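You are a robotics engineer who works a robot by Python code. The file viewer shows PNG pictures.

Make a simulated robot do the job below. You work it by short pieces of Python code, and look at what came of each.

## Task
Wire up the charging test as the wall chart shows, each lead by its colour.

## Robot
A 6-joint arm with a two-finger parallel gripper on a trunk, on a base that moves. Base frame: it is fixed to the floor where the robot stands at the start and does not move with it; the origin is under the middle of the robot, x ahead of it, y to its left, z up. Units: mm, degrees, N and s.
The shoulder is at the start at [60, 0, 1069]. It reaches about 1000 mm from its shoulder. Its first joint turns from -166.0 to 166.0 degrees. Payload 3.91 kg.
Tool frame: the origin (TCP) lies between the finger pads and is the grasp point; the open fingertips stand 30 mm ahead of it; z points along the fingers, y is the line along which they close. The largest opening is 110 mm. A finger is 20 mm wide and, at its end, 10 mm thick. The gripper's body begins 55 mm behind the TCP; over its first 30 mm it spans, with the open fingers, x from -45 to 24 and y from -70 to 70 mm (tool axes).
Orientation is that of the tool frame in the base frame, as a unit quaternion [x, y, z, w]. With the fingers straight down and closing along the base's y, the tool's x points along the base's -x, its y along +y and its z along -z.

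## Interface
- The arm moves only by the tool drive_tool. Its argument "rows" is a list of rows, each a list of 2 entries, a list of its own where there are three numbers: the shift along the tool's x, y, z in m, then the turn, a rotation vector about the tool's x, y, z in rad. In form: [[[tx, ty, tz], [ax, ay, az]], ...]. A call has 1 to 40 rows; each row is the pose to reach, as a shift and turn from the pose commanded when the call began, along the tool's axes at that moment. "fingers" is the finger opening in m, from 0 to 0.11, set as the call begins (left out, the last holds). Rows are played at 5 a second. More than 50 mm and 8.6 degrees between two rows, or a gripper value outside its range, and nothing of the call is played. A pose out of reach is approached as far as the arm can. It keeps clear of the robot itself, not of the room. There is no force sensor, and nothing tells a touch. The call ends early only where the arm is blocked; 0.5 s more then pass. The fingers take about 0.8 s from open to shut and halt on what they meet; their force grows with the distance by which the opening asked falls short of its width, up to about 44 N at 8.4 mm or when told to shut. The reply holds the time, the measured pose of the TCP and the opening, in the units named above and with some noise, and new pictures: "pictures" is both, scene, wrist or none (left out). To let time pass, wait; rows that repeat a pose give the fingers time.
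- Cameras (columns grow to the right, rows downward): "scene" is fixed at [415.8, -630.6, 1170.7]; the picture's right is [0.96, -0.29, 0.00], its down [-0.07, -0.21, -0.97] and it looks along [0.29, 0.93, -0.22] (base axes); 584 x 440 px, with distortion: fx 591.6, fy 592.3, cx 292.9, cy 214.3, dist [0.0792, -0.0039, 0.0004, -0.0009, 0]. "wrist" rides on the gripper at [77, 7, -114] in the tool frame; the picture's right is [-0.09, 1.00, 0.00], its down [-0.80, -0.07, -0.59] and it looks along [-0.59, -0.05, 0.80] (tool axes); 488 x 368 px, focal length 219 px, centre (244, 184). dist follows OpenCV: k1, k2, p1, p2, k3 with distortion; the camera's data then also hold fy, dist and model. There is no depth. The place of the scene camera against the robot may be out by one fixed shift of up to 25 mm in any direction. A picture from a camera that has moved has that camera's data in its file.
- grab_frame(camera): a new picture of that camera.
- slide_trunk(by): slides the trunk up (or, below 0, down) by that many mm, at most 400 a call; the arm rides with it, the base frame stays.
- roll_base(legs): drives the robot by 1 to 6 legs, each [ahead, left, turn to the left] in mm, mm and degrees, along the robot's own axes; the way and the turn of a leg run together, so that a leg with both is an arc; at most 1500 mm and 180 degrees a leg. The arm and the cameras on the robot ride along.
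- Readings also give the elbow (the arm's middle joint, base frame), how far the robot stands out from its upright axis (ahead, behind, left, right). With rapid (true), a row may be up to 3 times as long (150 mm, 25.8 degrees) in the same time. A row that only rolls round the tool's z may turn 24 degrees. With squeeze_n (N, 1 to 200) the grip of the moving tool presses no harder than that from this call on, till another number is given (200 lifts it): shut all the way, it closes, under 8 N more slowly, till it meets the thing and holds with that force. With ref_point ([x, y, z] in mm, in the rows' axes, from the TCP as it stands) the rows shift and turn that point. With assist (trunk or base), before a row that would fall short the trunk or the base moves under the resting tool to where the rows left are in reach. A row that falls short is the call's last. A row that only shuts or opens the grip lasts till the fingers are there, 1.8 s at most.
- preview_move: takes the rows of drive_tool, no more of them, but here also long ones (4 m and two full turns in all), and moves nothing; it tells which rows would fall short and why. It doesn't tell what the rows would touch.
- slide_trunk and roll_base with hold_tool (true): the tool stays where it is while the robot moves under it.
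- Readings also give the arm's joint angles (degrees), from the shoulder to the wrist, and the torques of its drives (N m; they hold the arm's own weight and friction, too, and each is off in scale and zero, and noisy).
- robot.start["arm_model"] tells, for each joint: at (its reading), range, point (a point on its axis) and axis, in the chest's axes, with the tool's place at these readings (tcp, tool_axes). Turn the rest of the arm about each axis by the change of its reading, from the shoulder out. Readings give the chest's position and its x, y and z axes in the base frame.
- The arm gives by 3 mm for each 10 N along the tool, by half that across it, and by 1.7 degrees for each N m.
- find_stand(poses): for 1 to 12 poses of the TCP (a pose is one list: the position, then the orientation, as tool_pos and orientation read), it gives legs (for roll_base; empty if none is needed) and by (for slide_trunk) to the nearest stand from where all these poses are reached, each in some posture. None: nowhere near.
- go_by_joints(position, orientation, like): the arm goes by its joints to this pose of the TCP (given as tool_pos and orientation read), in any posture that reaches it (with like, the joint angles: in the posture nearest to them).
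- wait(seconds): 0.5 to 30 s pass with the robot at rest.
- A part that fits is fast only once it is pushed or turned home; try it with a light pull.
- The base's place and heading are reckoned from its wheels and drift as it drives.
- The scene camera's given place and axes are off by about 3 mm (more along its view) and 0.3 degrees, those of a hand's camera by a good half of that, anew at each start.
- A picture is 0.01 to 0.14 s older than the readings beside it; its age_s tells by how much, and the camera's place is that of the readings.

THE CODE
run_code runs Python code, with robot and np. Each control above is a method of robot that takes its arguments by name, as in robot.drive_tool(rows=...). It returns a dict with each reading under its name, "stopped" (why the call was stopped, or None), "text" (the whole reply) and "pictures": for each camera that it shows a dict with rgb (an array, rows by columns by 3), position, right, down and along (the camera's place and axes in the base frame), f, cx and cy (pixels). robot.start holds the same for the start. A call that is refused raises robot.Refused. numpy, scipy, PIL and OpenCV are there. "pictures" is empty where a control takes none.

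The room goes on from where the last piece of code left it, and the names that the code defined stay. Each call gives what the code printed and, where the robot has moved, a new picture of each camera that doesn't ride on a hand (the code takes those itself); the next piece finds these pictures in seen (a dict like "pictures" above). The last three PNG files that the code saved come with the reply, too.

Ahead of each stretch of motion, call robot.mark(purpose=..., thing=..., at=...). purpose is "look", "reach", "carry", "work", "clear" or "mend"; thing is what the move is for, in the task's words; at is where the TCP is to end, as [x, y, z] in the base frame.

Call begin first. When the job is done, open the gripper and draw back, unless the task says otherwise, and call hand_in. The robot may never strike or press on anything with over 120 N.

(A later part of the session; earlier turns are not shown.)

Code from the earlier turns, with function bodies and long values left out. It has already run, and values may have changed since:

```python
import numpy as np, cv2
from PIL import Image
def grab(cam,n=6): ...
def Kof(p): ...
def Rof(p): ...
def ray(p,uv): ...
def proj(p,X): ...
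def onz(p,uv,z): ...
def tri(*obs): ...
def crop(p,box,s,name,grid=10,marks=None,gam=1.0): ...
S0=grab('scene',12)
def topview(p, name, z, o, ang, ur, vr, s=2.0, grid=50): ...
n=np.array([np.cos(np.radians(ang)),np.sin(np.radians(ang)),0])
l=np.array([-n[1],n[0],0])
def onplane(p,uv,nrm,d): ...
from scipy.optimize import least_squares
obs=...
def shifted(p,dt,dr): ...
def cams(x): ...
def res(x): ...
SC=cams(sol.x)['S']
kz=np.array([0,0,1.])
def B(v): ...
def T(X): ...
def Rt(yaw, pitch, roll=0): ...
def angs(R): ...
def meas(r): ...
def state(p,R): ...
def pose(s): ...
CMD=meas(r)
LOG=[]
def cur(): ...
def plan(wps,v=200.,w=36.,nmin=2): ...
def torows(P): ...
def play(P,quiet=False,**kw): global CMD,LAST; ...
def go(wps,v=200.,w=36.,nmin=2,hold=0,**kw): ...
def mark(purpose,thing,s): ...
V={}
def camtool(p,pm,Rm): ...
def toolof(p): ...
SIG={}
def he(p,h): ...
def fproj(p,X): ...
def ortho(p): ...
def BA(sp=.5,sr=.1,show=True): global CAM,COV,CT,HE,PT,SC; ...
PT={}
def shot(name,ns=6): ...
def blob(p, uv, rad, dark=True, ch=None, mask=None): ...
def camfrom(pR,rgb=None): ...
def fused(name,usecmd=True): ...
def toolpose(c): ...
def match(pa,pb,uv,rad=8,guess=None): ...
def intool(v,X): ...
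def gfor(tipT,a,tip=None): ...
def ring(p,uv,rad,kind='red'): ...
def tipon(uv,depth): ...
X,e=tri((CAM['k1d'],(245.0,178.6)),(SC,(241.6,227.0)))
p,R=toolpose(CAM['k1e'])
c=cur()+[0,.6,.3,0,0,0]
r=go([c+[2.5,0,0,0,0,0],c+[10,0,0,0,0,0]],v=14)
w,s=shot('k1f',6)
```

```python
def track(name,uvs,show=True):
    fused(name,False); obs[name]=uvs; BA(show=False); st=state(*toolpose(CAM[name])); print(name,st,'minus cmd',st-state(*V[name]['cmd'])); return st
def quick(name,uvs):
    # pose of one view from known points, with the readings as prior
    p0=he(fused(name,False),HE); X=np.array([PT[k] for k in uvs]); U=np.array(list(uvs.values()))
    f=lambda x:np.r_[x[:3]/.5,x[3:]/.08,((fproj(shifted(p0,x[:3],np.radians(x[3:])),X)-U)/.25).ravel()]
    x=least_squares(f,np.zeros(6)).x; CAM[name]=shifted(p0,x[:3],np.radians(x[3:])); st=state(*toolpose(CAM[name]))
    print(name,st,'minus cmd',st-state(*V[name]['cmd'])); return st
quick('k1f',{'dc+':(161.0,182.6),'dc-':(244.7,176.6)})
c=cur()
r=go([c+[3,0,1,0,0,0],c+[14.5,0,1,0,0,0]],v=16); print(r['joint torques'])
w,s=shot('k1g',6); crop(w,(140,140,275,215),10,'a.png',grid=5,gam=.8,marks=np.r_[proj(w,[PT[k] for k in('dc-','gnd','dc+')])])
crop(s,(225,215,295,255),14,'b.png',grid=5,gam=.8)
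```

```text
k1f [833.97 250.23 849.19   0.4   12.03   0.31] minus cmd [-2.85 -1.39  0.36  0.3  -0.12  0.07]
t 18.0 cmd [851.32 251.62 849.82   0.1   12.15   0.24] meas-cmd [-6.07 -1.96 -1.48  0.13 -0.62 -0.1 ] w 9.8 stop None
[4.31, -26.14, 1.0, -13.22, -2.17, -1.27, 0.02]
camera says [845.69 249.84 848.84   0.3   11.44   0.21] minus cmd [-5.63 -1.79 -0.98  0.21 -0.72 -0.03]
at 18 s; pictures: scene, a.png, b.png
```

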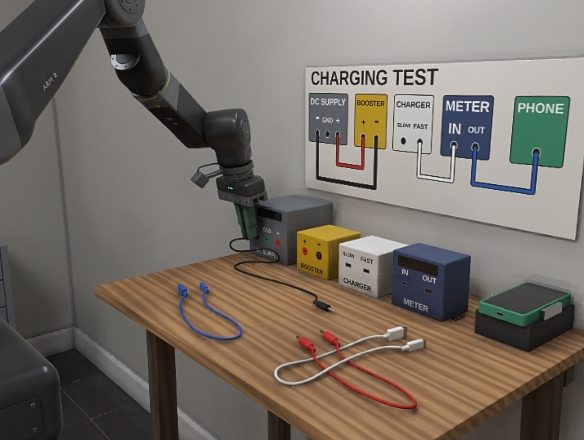

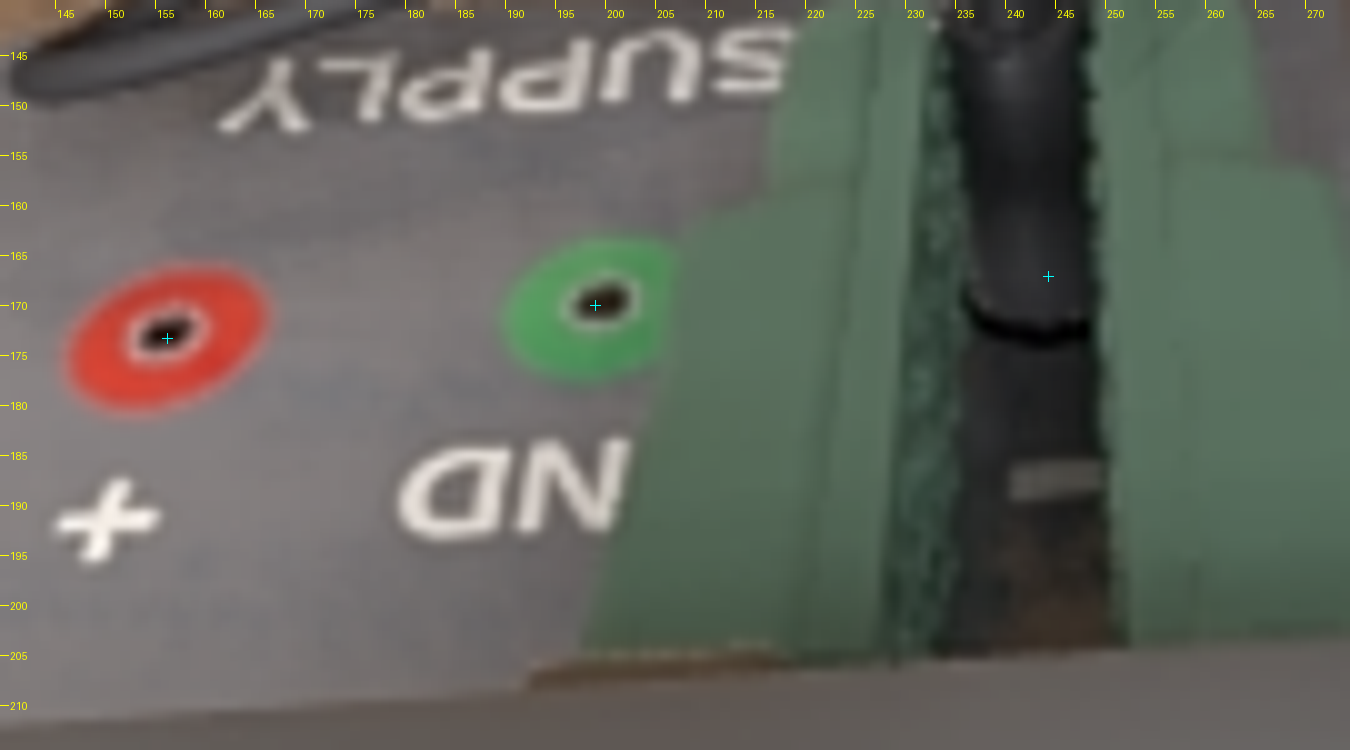

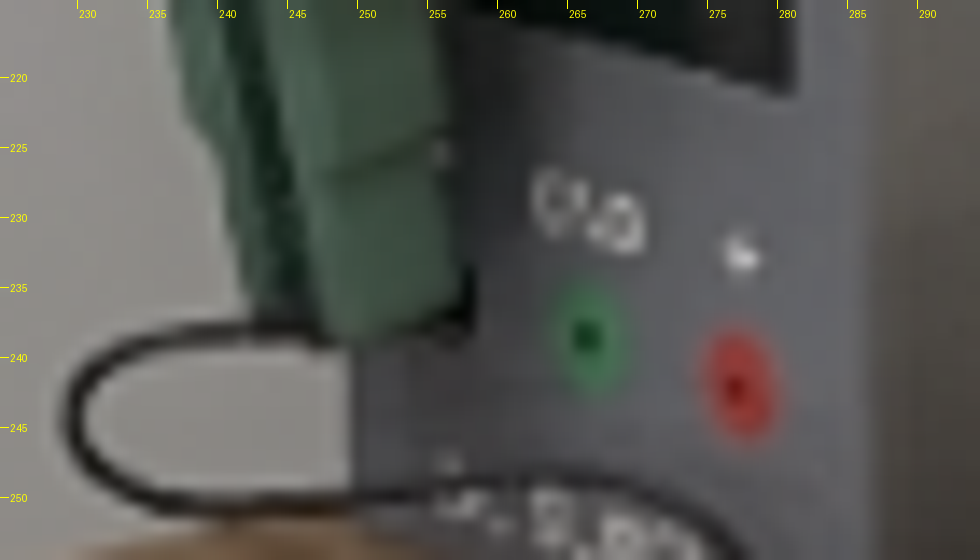

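```python
st=quick('k1g',{'dc+':tuple(blob(w,(156,173),3,ch=(1,0,0))),'gnd':(199.6,169.7)})
mark('work','black lead, light pull on plug',cur()+[-5.4,0,0,0,0,0])
r=go([cur()+[-5.4,0,0,0,0,0]],v=14); print(r['joint torques'])
w,s=shot('k1h',4); st=quick('k1h',{'dc+':tuple(blob(w,(156,173),3,ch=(1,0,0)))})
def side(names,box,sc,fn,cam='w',gam=.7):
    ims=[crop(V[k][cam],box,sc,'tmp.jpg',grid=5,gam=gam) for k in names]
    Image.fromarray(np.hstack([np.array(i) for i in ims])).save(fn)
side(['k1g','k1h'],(225,120,265,195),14,'a.png')
```

```text
k1g [846.05 249.58 848.8    0.28  11.52   0.16] minus cmd [-5.26 -2.04 -1.02  0.18 -0.63 -0.08]
t 18.6 cmd [845.92 251.62 849.82   0.1   12.15   0.24] meas-cmd [-0.64 -2.   -1.74  0.02 -0.26 -0.05] w 9.8 stop None
[0.93, -26.07, 0.9, -8.87, -1.14, 0.33, 0.06]
camera says [846.33 248.65 848.79   0.19  11.9    0.24] minus cmd [ 0.41 -2.98 -1.04  0.09 -0.25 -0.  ]
k1h [846.3  249.75 848.59   0.19  11.93   0.24] minus cmd [ 0.38 -1.87 -1.23  0.1  -0.22 -0.  ]
at 19 s; pictures: scene, a.png
```

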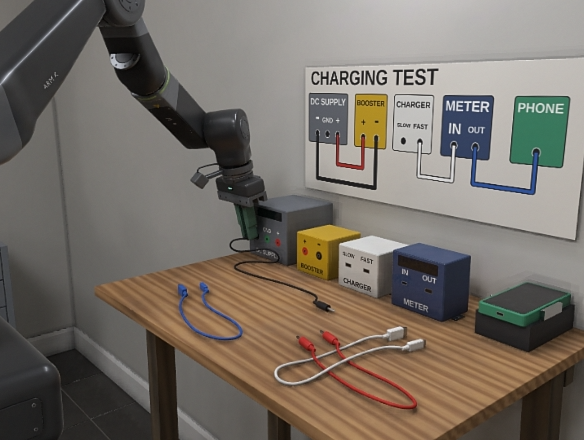

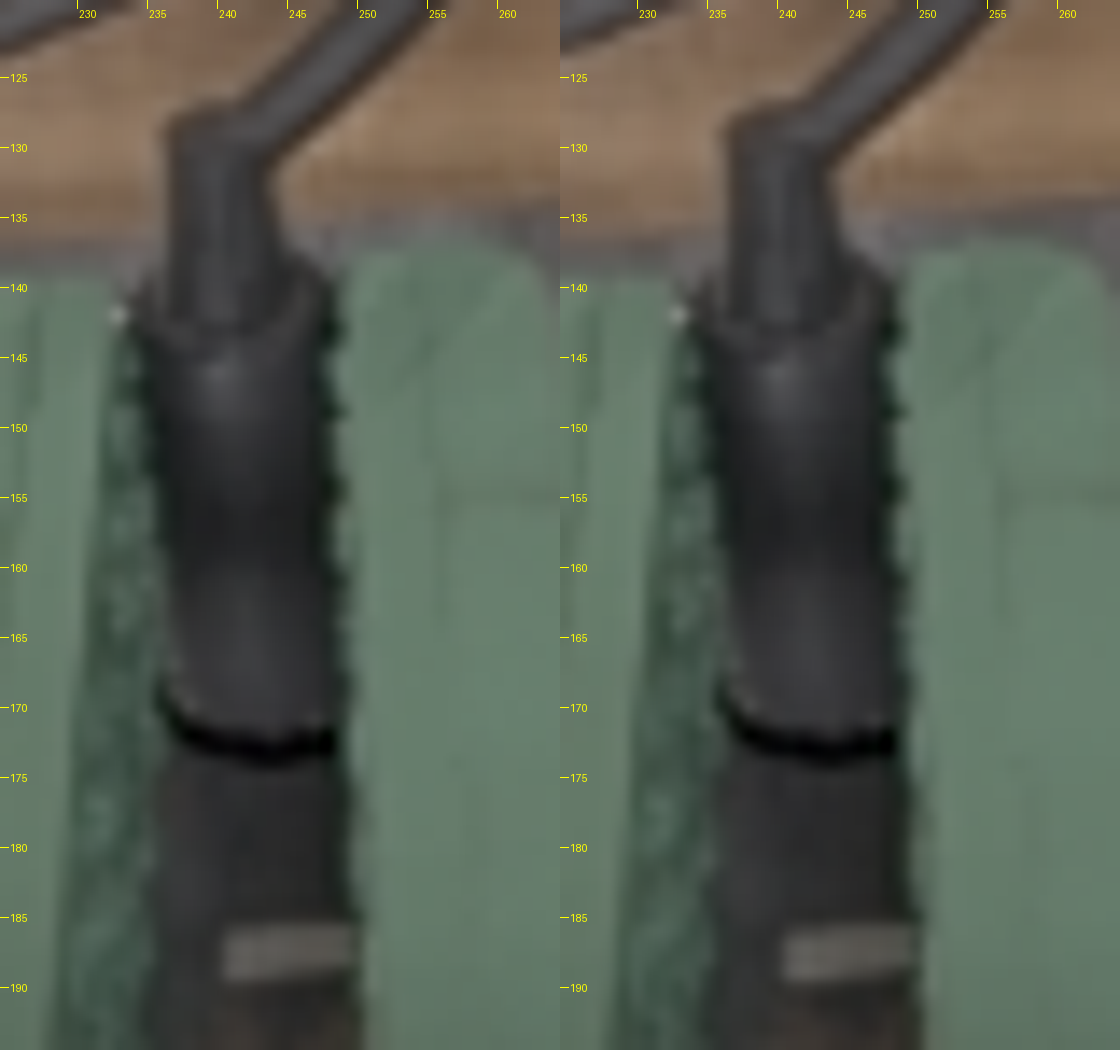

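```python
c=CAM['k1h']; sock=T(PT['dc-'])
for rad in(5.0,5.5): print('shoulder n',T(onz(c,(243.3,171.3),sock[2]+rad)),'face',sock)
print('ring top',T(onplane(c,(243.5,174.3),n,sock[0])))
print('rear of body',T(onz(c,(240.3,144),sock[2]+5.5)))
for c_,m,r_ in LOG[-5:]: print(c_[:3],(m-c_),r_['joint angles'],r_['joint torques'])
```

```text
shoulder n [863.9  249.14 850.07] face [863.78 250.2  845.07]
shoulder n [863.4  249.18 850.57] face [863.78 250.2  845.07]
ring top [863.78 249.24 853.48]
rear of body [836.6  249.32 850.57]
[795.7 251.7 874.5] [-1.1  -0.84 -1.04 -0.09 -0.11 -0.34] [-32.5, 57.9, 0.0, 67.0, -9.1, 45.6, 39.2] [1.1, -23.69, 0.96, -8.65, -1.02, -0.2, 0.02]
[826.82 251.02 848.52] [-1.71 -1.7  -1.23  0.13 -0.15 -0.09] [-30.8, 62.8, 0.0, 61.1, -8.4, 45.9, 36.5] [0.44, -24.89, 0.94, -8.66, -1.11, -0.24, 0.07]
[836.82 251.62 848.82] [-2.5  -1.92  0.57  0.25 -0.13  0.01] [-30.4, 63.6, 0.0, 59.1, -8.0, 47.0, 35.6] [2.7, -23.51, 0.96, -8.56, -1.29, -0.25, 0.04]
[851.32 251.62 849.82] [-6.07 -1.96 -1.48  0.13 -0.62 -0.1 ] [-29.8, 65.1, 0.0, 55.5, -7.2, 49.6, 34.3] [4.31, -26.14, 1.0, -13.22, -2.17, -1.27, 0.02]
[845.92 251.62 849.82] [-0.64 -2.   -1.74  0.02 -0.26 -0.05] [-29.9, 64.7, 0.0, 56.3, -7.7, 48.6, 34.8] [0.93, -26.07, 0.9, -8.87, -1.14, 0.33, 0.06]
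at 19 s; pictures: none, as the robot has not moved
```

```python
sv={**SC,'rgb':V['k1h']['s']['rgb']}
q,cc=match(S0,sv,(324,306),9); print('plug 2 shift px',q-(324,306),cc)
OFFy={'-90':np.array([-.6,-1.6,-.5,.2,.26,-.1])}
c=cur(); mark('clear','black lead, first plug',c+[-15,0,50,0,0,0])
play([CMD],fingers=32)
tgt=np.array([760.5,-60,850,-92,12,0])-OFFy['-90']
mark('reach','black lead, second plug',tgt)
r=go([c+[-6,0,30,0,0,0],[805,200,905,-18,12,0],[770,20,895,-72,12,0],tgt],v=190)
w,s=shot('k2a'); crop(w,(150,40,450,230),5,'a.png',gam=.8,marks=proj(w,[PT[k] for k in('k2','fast','slow','chTL','chBL','chBR','r1','r2')]))
crop(s,(200,210,340,320),9,'b.png',gam=.8)
```

```text
plug 2 shift px [0.05 0.03] 0.9058822139353516
t 19.6 cmd [845.92 251.62 849.82   0.1   12.15   0.24] meas-cmd [-3.26 -3.19 -0.39  0.09  0.25 -0.4 ] w 32.1 stop None
t 24.2 cmd [761.1  -58.4  850.5  -92.2   11.74   0.1 ] meas-cmd [-2.6  -1.49  1.39 -0.04  0.3  -0.23] w 32.1 stop None
camera says [759.29 -60.45 851.72 -92.21  11.97   0.13] minus cmd [-1.81 -2.05  1.22 -0.01  0.23  0.03]
at 24 s; pictures: scene, a.png, b.png
```

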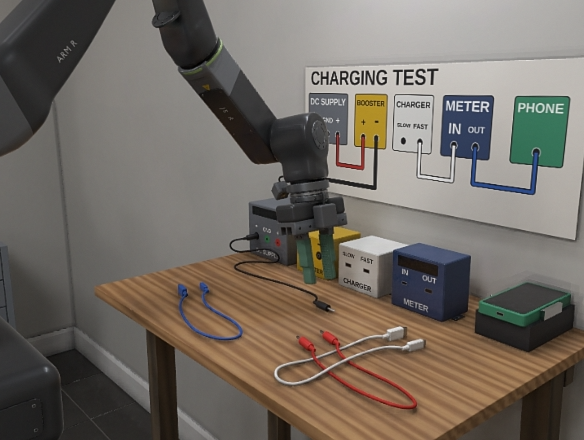

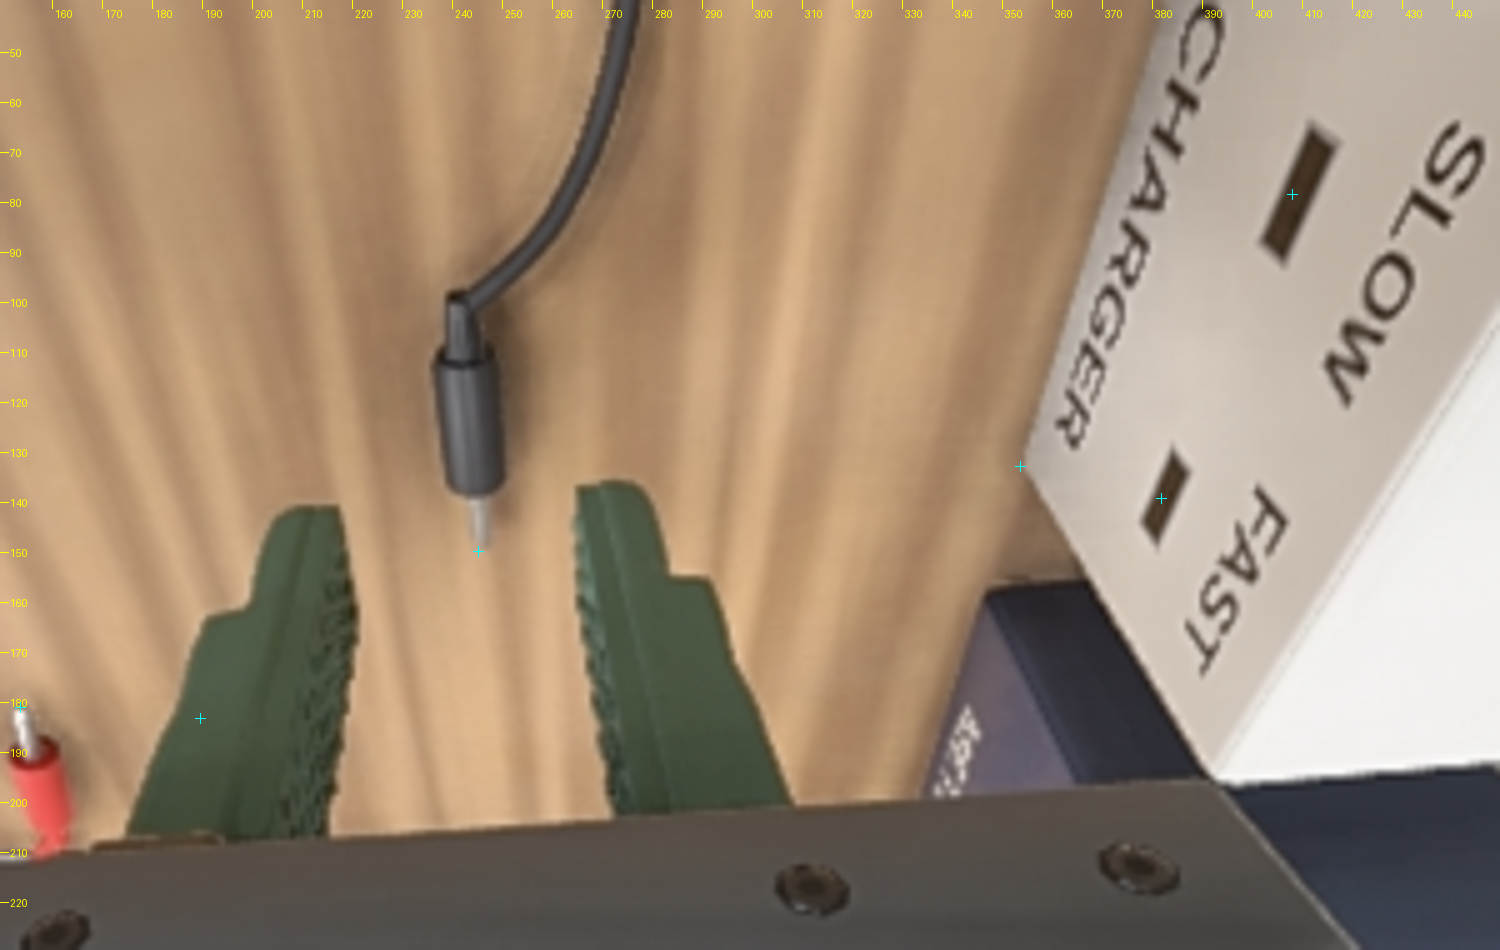

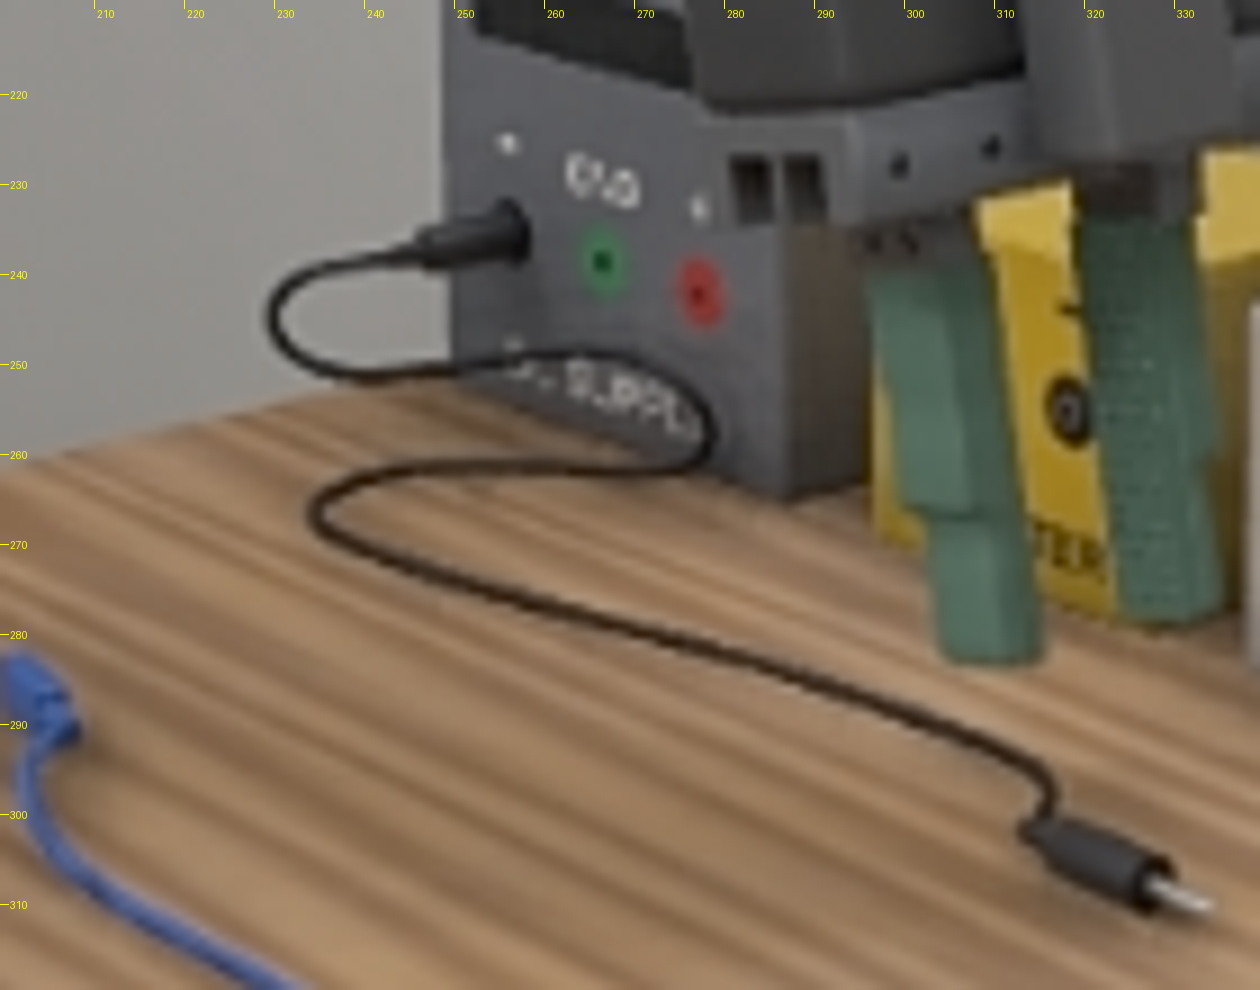

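```python
crop(w,(225,90,265,160),14,'a.png',grid=5,gam=.8)
uv={'slow':tuple(blob(w,(409,79),(11,18))+[-.2,.6]),'fast':tuple(blob(w,(383,139),(8,13))+[-.1,.3]),'k2':(245.6,149.2),'chBR':(354.3,132.8),'meBL':(346.3,157.8),'r2':(153.7,181)}
print(uv)
track('k2a',uv)
c=CAM['k2a']; zc=T(PT['k2'])[2]; print(T(PT['k2']),T(PT['k1']))
for k,u in {'tip':(245.6,149.2),'end':(241.2,98.6)}.items(): print(k,T(onz(c,u,zc)))
print('front',T(onz(c,(244.7,138.8),zc+5)),'rear',T(onz(c,(242,112.6),zc+5.3)))
```

```text
{'slow': (np.float64(409.00668063644036), np.float64(78.73609057919751)), 'fast': (np.float64(382.45834703846435), np.float64(139.23183774592002)), 'k2': (245.6, 149.2), 'chBR': (354.3, 132.8), 'meBL': (346.3, 157.8), 'r2': (153.7, 181)}
scene [-25.54   2.08  11.29   0.18   0.4   -0.43] HE [-1.23  0.66  0.92 -0.06  0.97 -0.32] +- [0.35 0.36 0.82 0.11 0.11 0.09] gap 0.46529845498080485 rms 2.143517541283269
k2a [761.17 -61.93 850.06 -91.6   12.09  -0.02] minus cmd [ 0.07 -3.53 -0.44  0.6   0.35 -0.12]
[759.99 -89.13 811.09] [797.84 -89.72 811.2 ]
tip [762.16 -91.06 811.09]
end [763.41 -41.01 811.09]
front [762.69 -75.27 816.09] rear [763.   -49.78 816.39]
at 24 s; pictures: a.png
```

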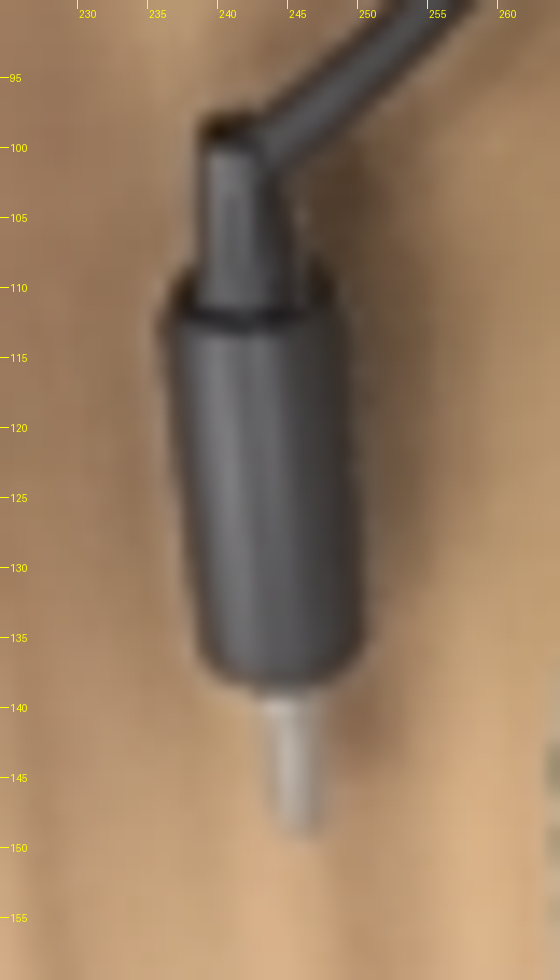

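```python
uv['r1']=uv.pop('r2'); PT={}
track('k2a',uv)
c=CAM['k2a']; zc=T(PT['k2'])[2]; print(T(PT['k2']),T(PT['k1']),T(PT['fast']),T(PT['dc-']))
for k,u in {'tip':(245.6,149.2),'end':(241.2,98.6)}.items(): print(k,T(onz(c,u,zc)))
print('front',T(onz(c,(244.7,138.8),zc+5)),'rear',T(onz(c,(242,112.6),zc+5.3)))
```

```text
scene [-10.09   3.94  -0.51   0.29   0.16  -0.  ] HE [ 0.67  1.01 -0.62 -0.02  0.24 -0.01] +- [0.36 0.36 0.83 0.11 0.11 0.09] gap 0.8887367194429024 rms 0.3551657274990014
k2a [758.86 -60.26 851.77 -92.21  12.01  -0.01] minus cmd [-2.24 -1.86  1.27 -0.01  0.27 -0.11]
[758.66 -94.54 806.49] [798.2  -95.23 806.48] [862.7  -67.63 844.8 ] [863.47 250.24 845.36]
tip [758.58 -94.4  806.49]
end [761.13 -42.16 806.49]
front [759.53 -78.13 811.49] rear [760.5  -51.47 811.79]
at 24 s; pictures: none, as the robot has not moved
```

```python
off=state(*toolpose(CAM['k2a']))-cur()
tgt=np.array([760.1,-62.3,806.2,-92.8,12,0])-off
mark('reach','black lead, second plug',tgt)
r=go([tgt+[0,0,15,0,0,0],tgt],v=70,fingers=24)
w,s=shot('k2b'); print(r['joint torques'])
def auto(name,keys):
    w=he(fused(name,False),HE); out={}
    for k in keys:
        u=proj(w,PT[k])
        if k in('slow','fast'):
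            cs=proj(w,[PT[k]+l*a+kz*b for a in(-8,8) for b in(-4,4)]); rad=tuple((np.abs(cs-u).max(0)+3).astype(int))
            out[k]=tuple(blob(w,u,rad))
        else: out[k]=tuple(blob(w,u,3,ch=(1,1,0)))
    return out
uv=auto('k2b',['slow','fast']); print(uv); quick('k2b',uv)
crop(w,(200,110,300,210),10,'a.png',gam=.7,marks=proj(CAM['k2b'],PT['k2']))
crop(s,(295,275,355,325),14,'b.png',gam=.8)
```

```text
t 25.5 cmd [762.34 -60.44 804.93 -92.79  11.73   0.11] meas-cmd [-1.56 -0.68  1.16  0.13  0.31 -0.2 ] w 24.2 stop None
camera says [760.24 -62.74 803.97 -92.69  11.99  -0.02] minus cmd [-2.1  -2.3  -0.96  0.1   0.26 -0.12]
[1.7, -20.85, 0.94, -6.43, -0.83, -0.06, 0.0]
{'slow': (np.float64(459.82140454181973), np.float64(119.88753052208033)), 'fast': (np.float64(414.3512557955899), np.float64(185.01776599526735))}
k2b [761.06 -61.63 805.23 -92.64  12.01  -0.03] minus cmd [-1.28 -1.19  0.3   0.15  0.29 -0.14]
at 25 s; pictures: scene, a.png, b.png
```

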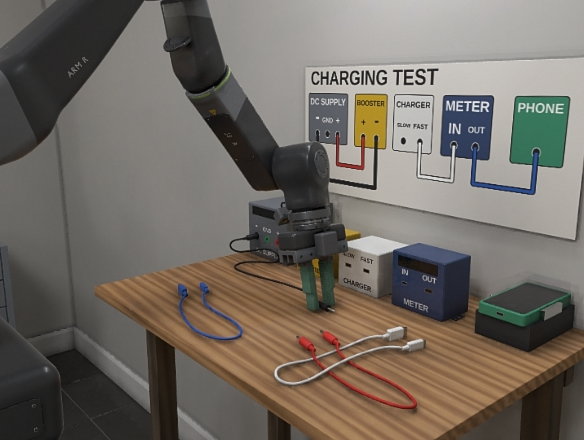

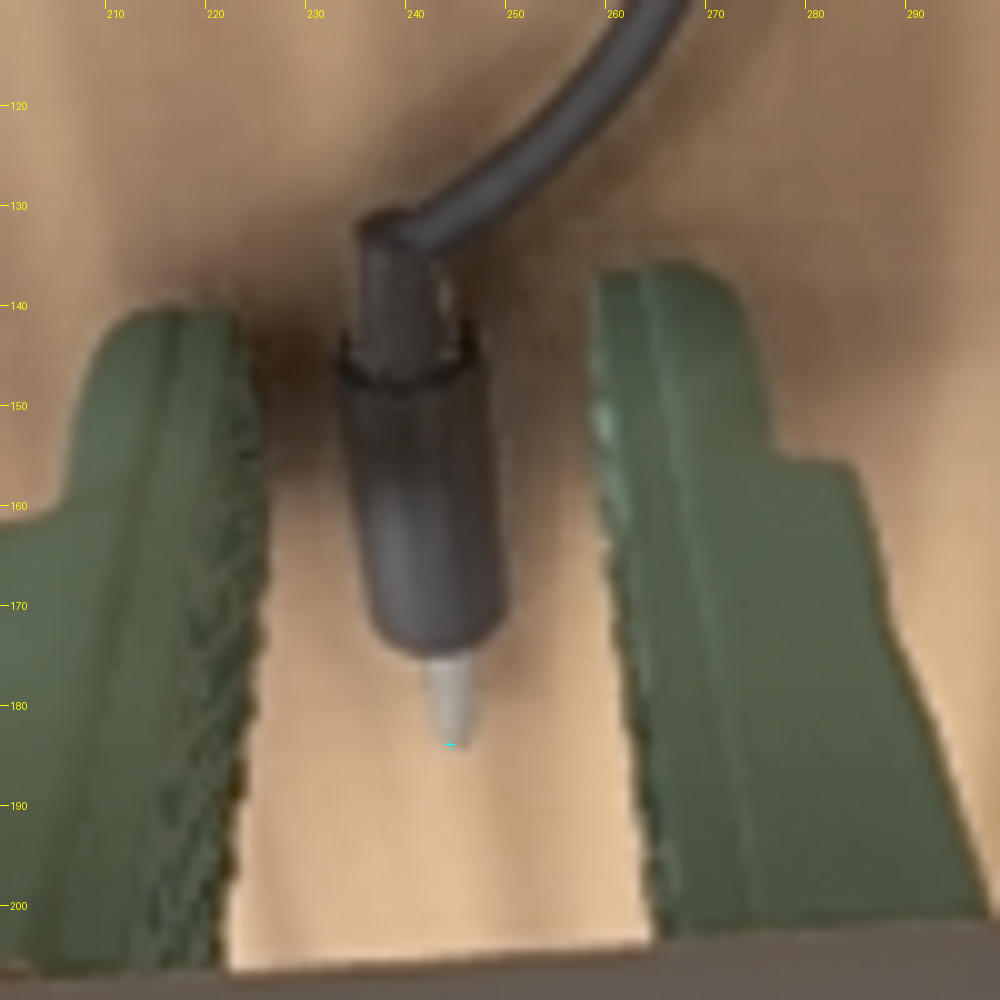

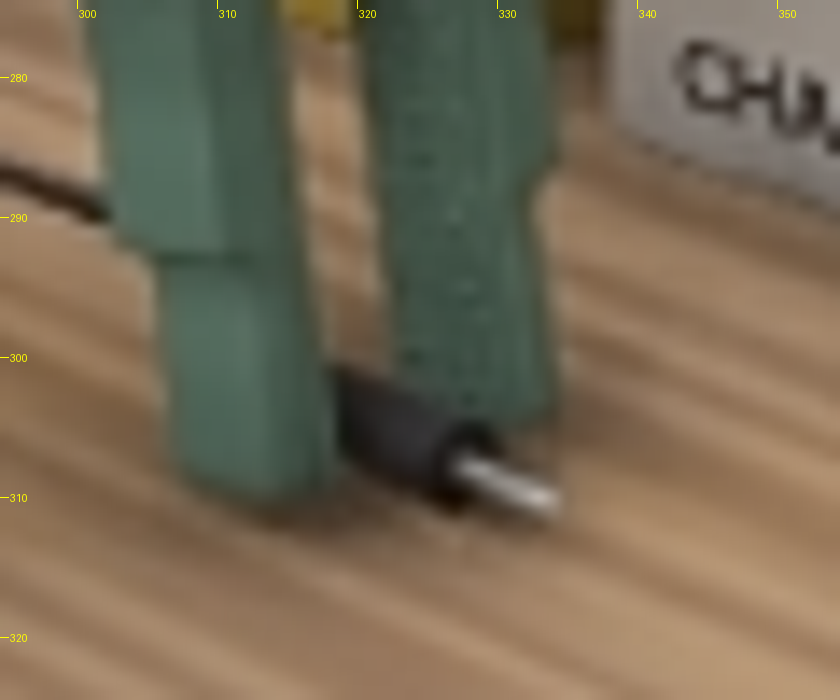

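```python
track('k2b',{**uv,'k2':(245.0,184.3)})
r=play([CMD],fingers=0); w,s=shot('k2c'); print(r['joint torques'])
quick('k2c',auto('k2c',['slow','fast']))
side(['k2b','k2c'],(220,120,270,200),12,'a.png')
print(T(PT['k2']))
for k in ('b+','b-'):
    PT[k]=onplane(SC,obs['S'][k],n,863.2); print(k,T(PT[k]))
```

```text
scene [-10.23   3.68  -0.21   0.28   0.18  -0.01] HE [ 0.68  1.03 -0.77 -0.02  0.23 -0.01] +- [0.35 0.36 0.82 0.11 0.1  0.09] gap 0.9292766313249028 rms 0.3555776536439616
k2b [760.87 -61.63 805.17 -92.64  12.    -0.02] minus cmd [-1.47 -1.2   0.24  0.14  0.28 -0.13]
t 26.4 cmd [762.34 -60.44 804.93 -92.79  11.73   0.11] meas-cmd [-1.19 -1.31 -0.35  0.23  0.16 -0.18] w 10.5 stop None
camera says [761.71 -61.3  805.12 -92.59  11.96  -0.01] minus cmd [-0.63 -0.86  0.19  0.2   0.23 -0.12]
[1.18, -20.6, 0.96, -5.04, -0.82, 0.16, 0.06]
k2c [761.44 -62.1  805.28 -92.59  11.96  -0.02] minus cmd [-0.91 -1.67  0.35  0.2   0.23 -0.13]
[758.67 -94.74 806.52]
b+ [863.2   94.63 845.12]
b- [863.2   54.82 844.69]
at 26 s; pictures: scene, a.png
```

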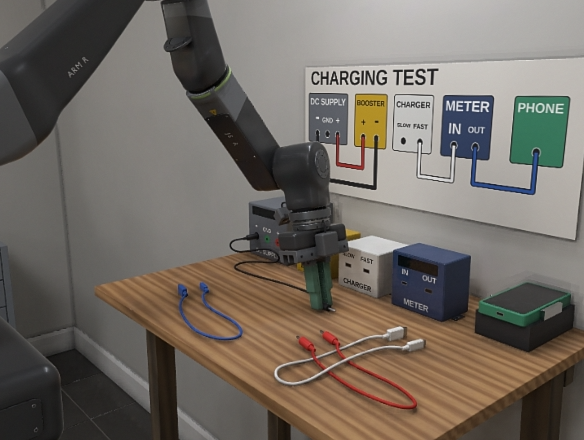

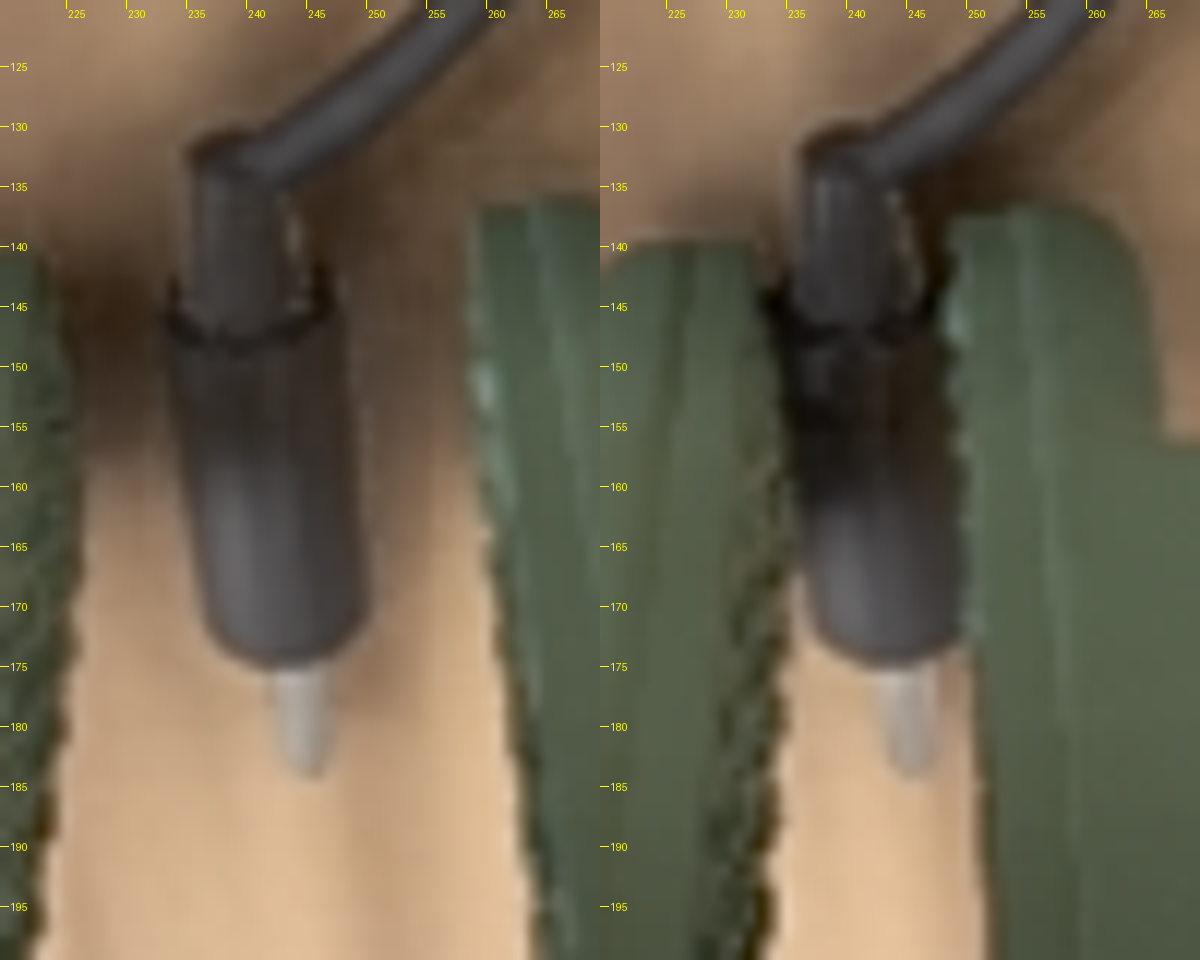

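```python
TIP=intool('k2c',onz(CAM['k2c'],(245.4,181.6),805.6)); print(TIP)
A=np.array([0,11.96,0.]); off=np.array([-1.8,-1.3,0,0.1,-.1,-.1])
sock=T(PT['b-']); tgt=gfor(sock+[-12,0,0],A)-off
mark('carry','black lead, second plug to BOOSTER minus',tgt+[26,0,0,0,0,0])
c=cur()
r=go([c+[0,2,25,3,0,0],[765,0,855,-45,12,0],tgt+[-25,0,5,-4,0,0],tgt],v=140)
w,s=shot('k2d',10); crop(w,(170,140,290,215),11,'a.png',grid=5,gam=.8,marks=np.r_[proj(w,[PT[k] for k in('b-','b+')])])
crop(s,(285,235,345,280),20,'b.png',grid=5,gam=.8)
```

```text
[-30.5   -0.03  33.14]
t 30.2 cmd [821.89  56.15 844.37  -0.1   12.06   0.1 ] meas-cmd [ 0.17 -2.17 -0.17  0.07  0.12 -0.19] w 10.5 stop None
camera says [821.61  53.12 845.38  -0.12  12.16   0.05] minus cmd [-0.28 -3.03  1.01 -0.02  0.1  -0.05]
at 30 s; pictures: scene, a.png, b.png
```

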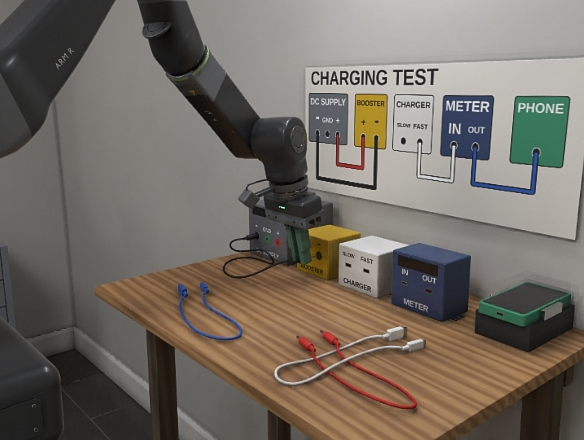

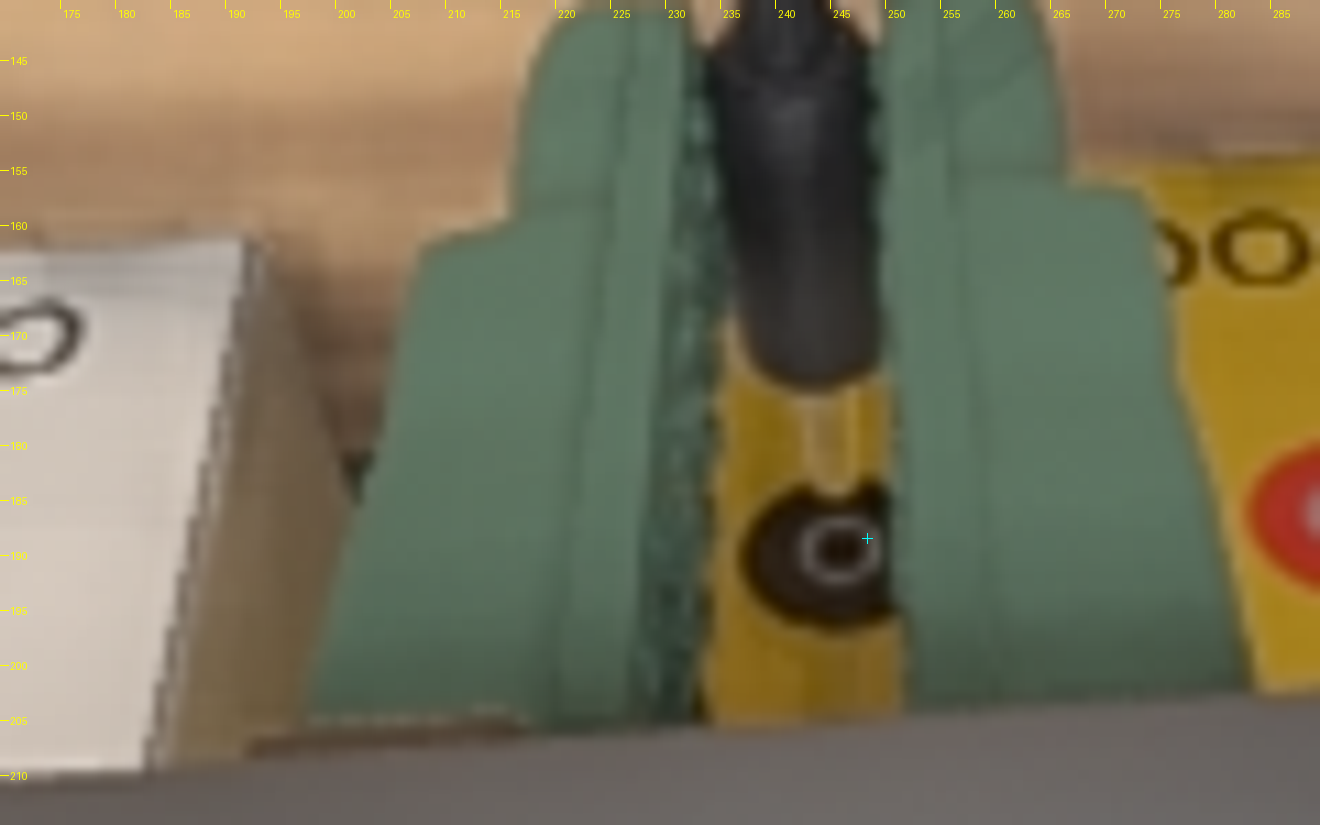

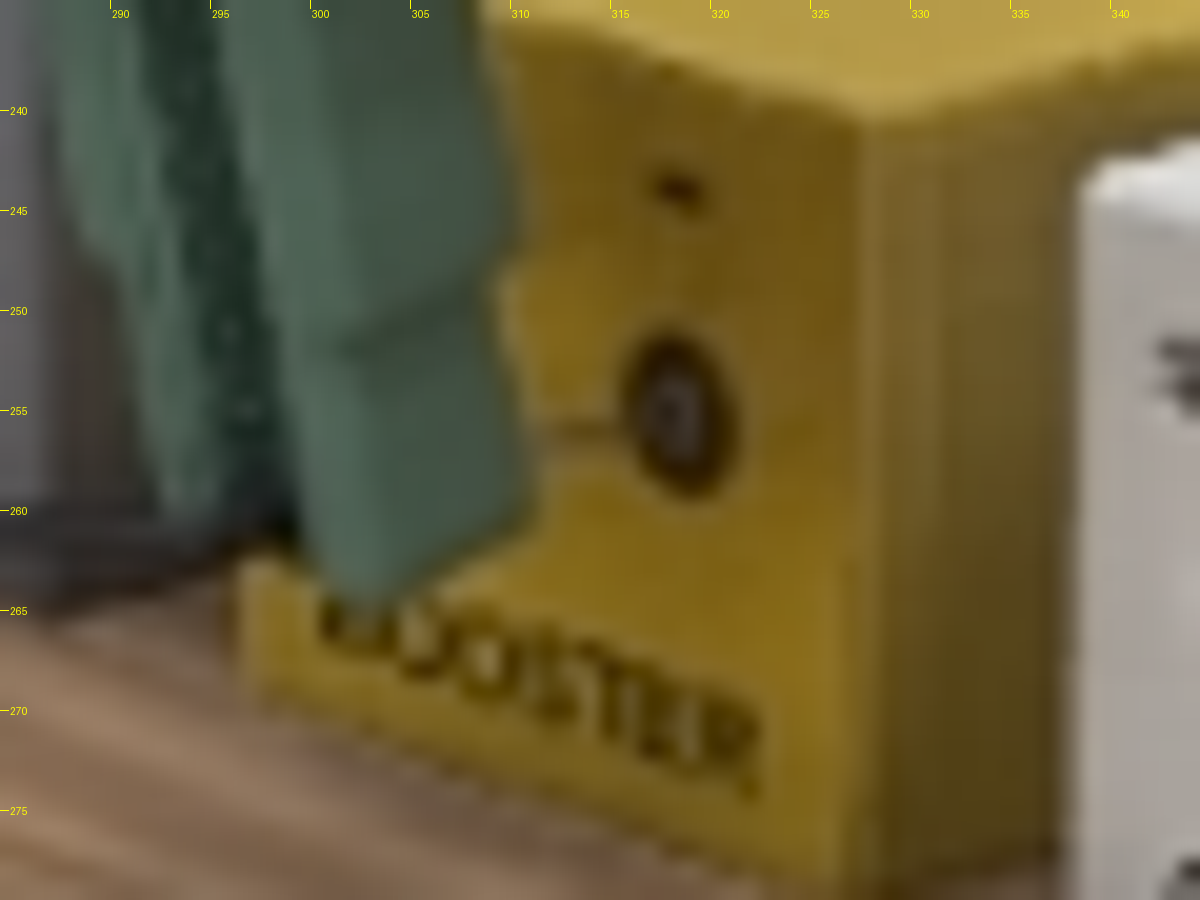

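```python
w=he(fused('k2d',False),HE)
uv={'b-':(245.9,189.5),'b+':tuple(blob(w,(292,186),3,ch=(1,0,0)))}; uv.update(auto('k2d',['slow','fast'])); print(uv)
crop(w,(80,160,320,215),6,'a.png',marks=list(uv.values()))
obs['S']['b-']=(318.25,255.25); SIG.update({'b-':.2,'b+':.2})
track('k2d',uv)
for k in('b-','b+','slow','dc-'): print(k,T(PT[k]))
p,R=toolpose(CAM['k2d'])
print('tip from grasp',intool('k2b',onz(CAM['k2b'],(245.4,181.8),T(PT['k2'])[2])))
for dp in(181,182.5,184,185.5):
    t=tipon((245.35,182.0),dp); print(t,'socket minus tip',T(PT['b-']-(p+R@t)),proj(SC,p+R@t),proj(SC,p+R@t-6*n))
print(proj(SC,PT['b-']))
```

```text
{'b-': (245.9, 189.5), 'b+': (np.float64(292.4247975803033), np.float64(186.30613329884835)), 'slow': (np.float64(157.9380985796214), np.float64(195.48396504727557)), 'fast': (np.float64(109.7958326606254), np.float64(198.7923574859628))}
scene [-9.98  5.21 -0.8   0.25  0.15 -0.04] HE [0.69 1.03 0.02 0.03 0.24 0.03] +- [0.34 0.35 0.61 0.11 0.1  0.08] gap 0.7259311955831044 rms 0.3679002802495099
k2d [821.68  54.26 844.3   -0.03  12.13   0.05] minus cmd [-0.21 -1.89 -0.07  0.07  0.07 -0.05]
b- [863.01  53.86 844.53]
b+ [862.95  93.9  844.77]
slow [862.81 -24.1  844.41]
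dc- [864.24 250.18 844.54]
tip from grasp [-29.96   0.02  32.31]
[-29.88  -0.02  31.93] socket minus tip [11.08 -0.37 -1.23] [313.9  255.63] [311.57 256.24]
[-30.76  -0.08  33.14] socket minus tip [ 9.96 -0.3  -0.23] [314.36 256.04] [312.02 256.65]
[-31.64  -0.15  34.36] socket minus tip [ 8.85 -0.24  0.77] [314.81 256.44] [312.48 257.05]
[-32.52  -0.21  35.57] socket minus tip [ 7.74 -0.18  1.78] [315.26 256.84] [312.93 257.45]
[318.3  255.18]
at 30 s; pictures: a.png
```

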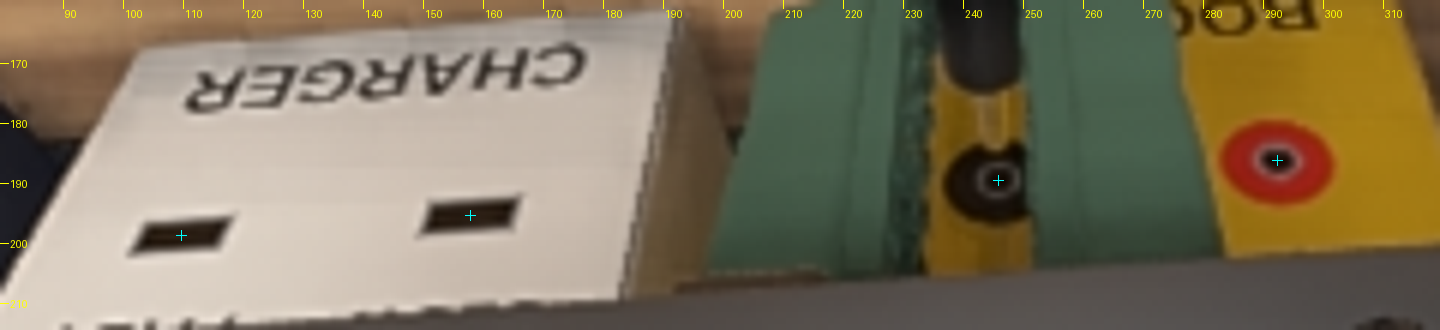

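```python
c0=cur()+[0,-.3,-.2,0,0,0]; off=state(*toolpose(CAM['k2d']))-cur()
mark('work','black lead, push plug into BOOSTER minus',c0+[24,0,0,0,0,0])
r=go([c0+[4,0,0,0,0,0],c0+[14,0,0,0,0,0]],v=20); print(r['joint torques'])
w,s=shot('k2e',2)
def bl(k): return tuple(blob(V[cv]['w'],proj(he(fused(cv,False),HE),PT[k]),3,ch=(1,0,0)))
cv='k2e'; st=quick(cv,{**auto(cv,['slow','fast']),'b+':bl('b+')}); d=st-cur()-off; print('deflection',d)
if d[0]>-3.2:
    r=go([c0+[28,d[1]*.7,d[2]*.7,0,0,0]],v=18); print(r['joint torques'])
    w,s=shot('k2f',2); cv='k2f'; st=quick(cv,{**auto(cv,['slow','fast']),'b+':bl('b+')}); print('deflection',st-cur()-off)
    side(['k2e','k2f'],(225,130,265,205),14,'a.png')
else: side(['k2d','k2e'],(225,130,265,205),14,'a.png')
```

```text
t 31.6 cmd [835.89  55.85 844.17  -0.1   12.06   0.1 ] meas-cmd [-1.82 -1.26  0.72  0.08  0.01 -0.17] w 10.5 stop None
[1.77, -23.07, 1.0, -9.46, -1.01, -0.43, 0.0]
camera says [833.64  53.3  844.4   -0.06  12.11  -0.03] minus cmd [-2.25 -2.55  0.23  0.04  0.05 -0.13]
k2e [833.89  54.12 844.33  -0.06  12.08  -0.01] minus cmd [-2.   -1.73  0.16  0.04  0.02 -0.11]
deflection [-1.79  0.16  0.23 -0.03 -0.05 -0.06]
t 32.9 cmd [849.89  55.96 844.33  -0.1   12.06   0.1 ] meas-cmd [-4.6  -1.65 -0.18  0.06 -0.45 -0.07] w 10.5 stop None
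[1.79, -24.02, 0.95, -12.88, -1.4, -1.63, -0.01]
camera says [846.09  53.91 844.99  -0.08  11.67  -0.04] minus cmd [-3.8  -2.04  0.66  0.02 -0.39 -0.14]
k2f [845.72  54.02 844.54  -0.08  11.64  -0.  ] minus cmd [-4.17 -1.94  0.21  0.02 -0.42 -0.1 ]
deflection [-3.96 -0.05  0.28 -0.05 -0.48 -0.05]
at 33 s; pictures: scene, a.png
```

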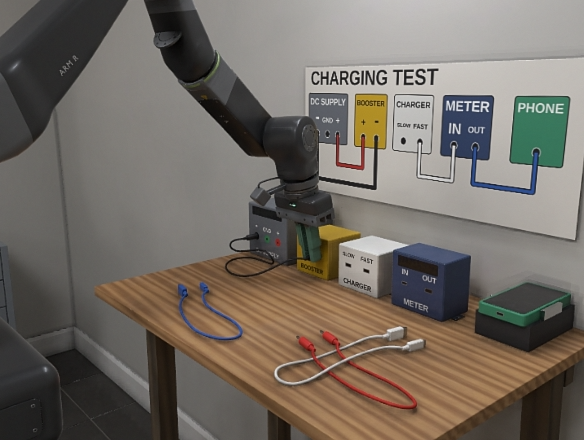

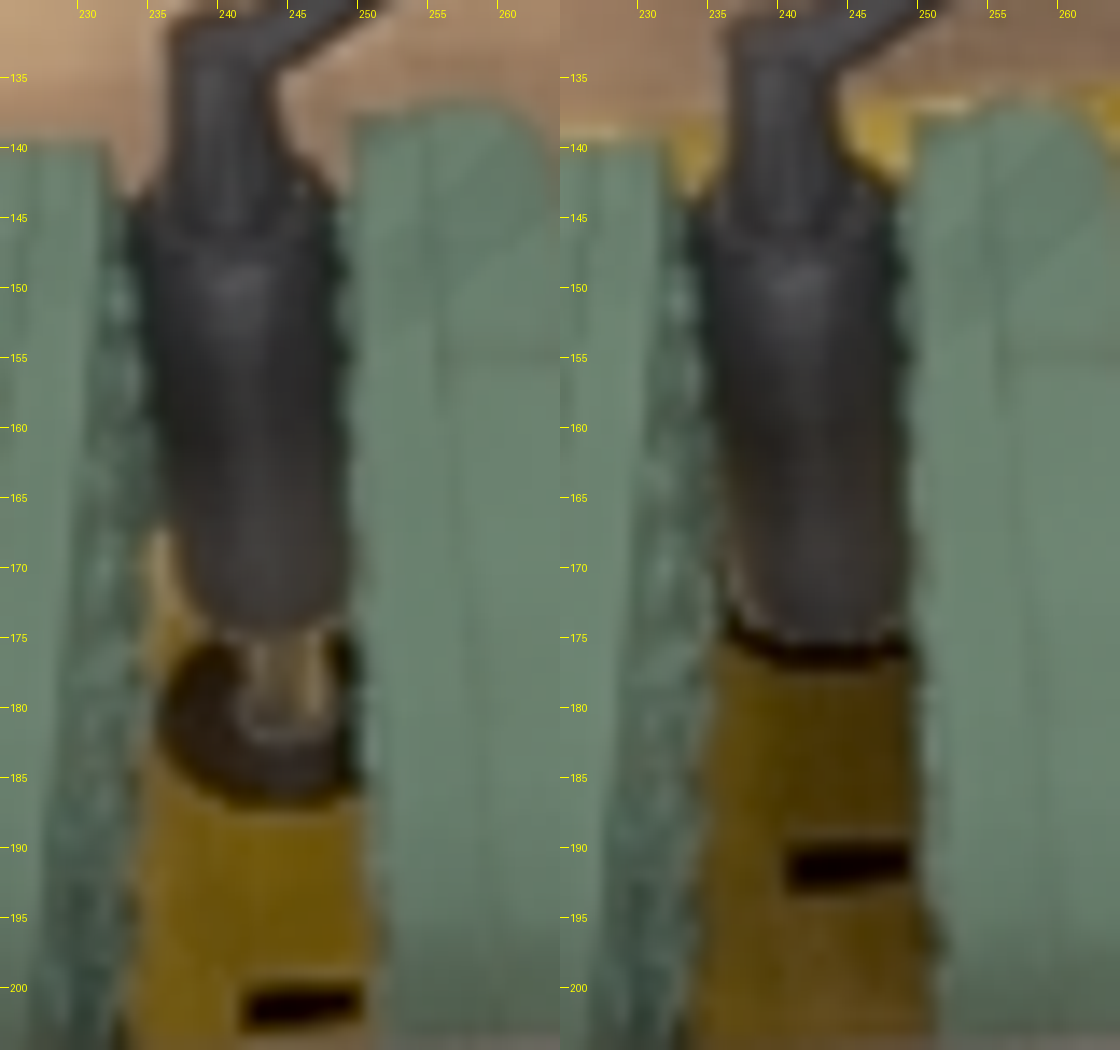

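```python
mark('work','black lead, light pull on plug',cur()+[-5.5,0,0,0,0,0])
r=go([cur()+[-5.5,0,0,0,0,0]],v=14); print(r['joint torques'])
w,s=shot('k2g',6); cv='k2g'; st=quick(cv,{**auto(cv,['slow','fast']),'b+':bl('b+')})
side(['k2f','k2g'],(225,130,265,205),10,'a.png')
topview(s,'b.png',805,(0,0),23.7,(500,900),(-430,320),1.9)
crop(w,(150,0,488,215),4,'c.png',grid=20)
```

```text
t 33.6 cmd [844.39  55.96 844.33  -0.1   12.06   0.1 ] meas-cmd [ 0.88 -1.71 -0.59  0.08  0.48 -0.15] w 10.5 stop None
[-0.74, -23.02, 0.94, -4.29, -0.37, 1.1, 0.0]
camera says [846.12  53.59 844.86  -0.06  12.53   0.09] minus cmd [ 1.73 -2.37  0.52  0.04  0.47 -0.01]
k2g [845.68  54.   844.1   -0.05  12.53   0.04] minus cmd [ 1.29 -1.96 -0.23  0.05  0.47 -0.06]
at 34 s; pictures: scene, a.png, b.png, c.png
```

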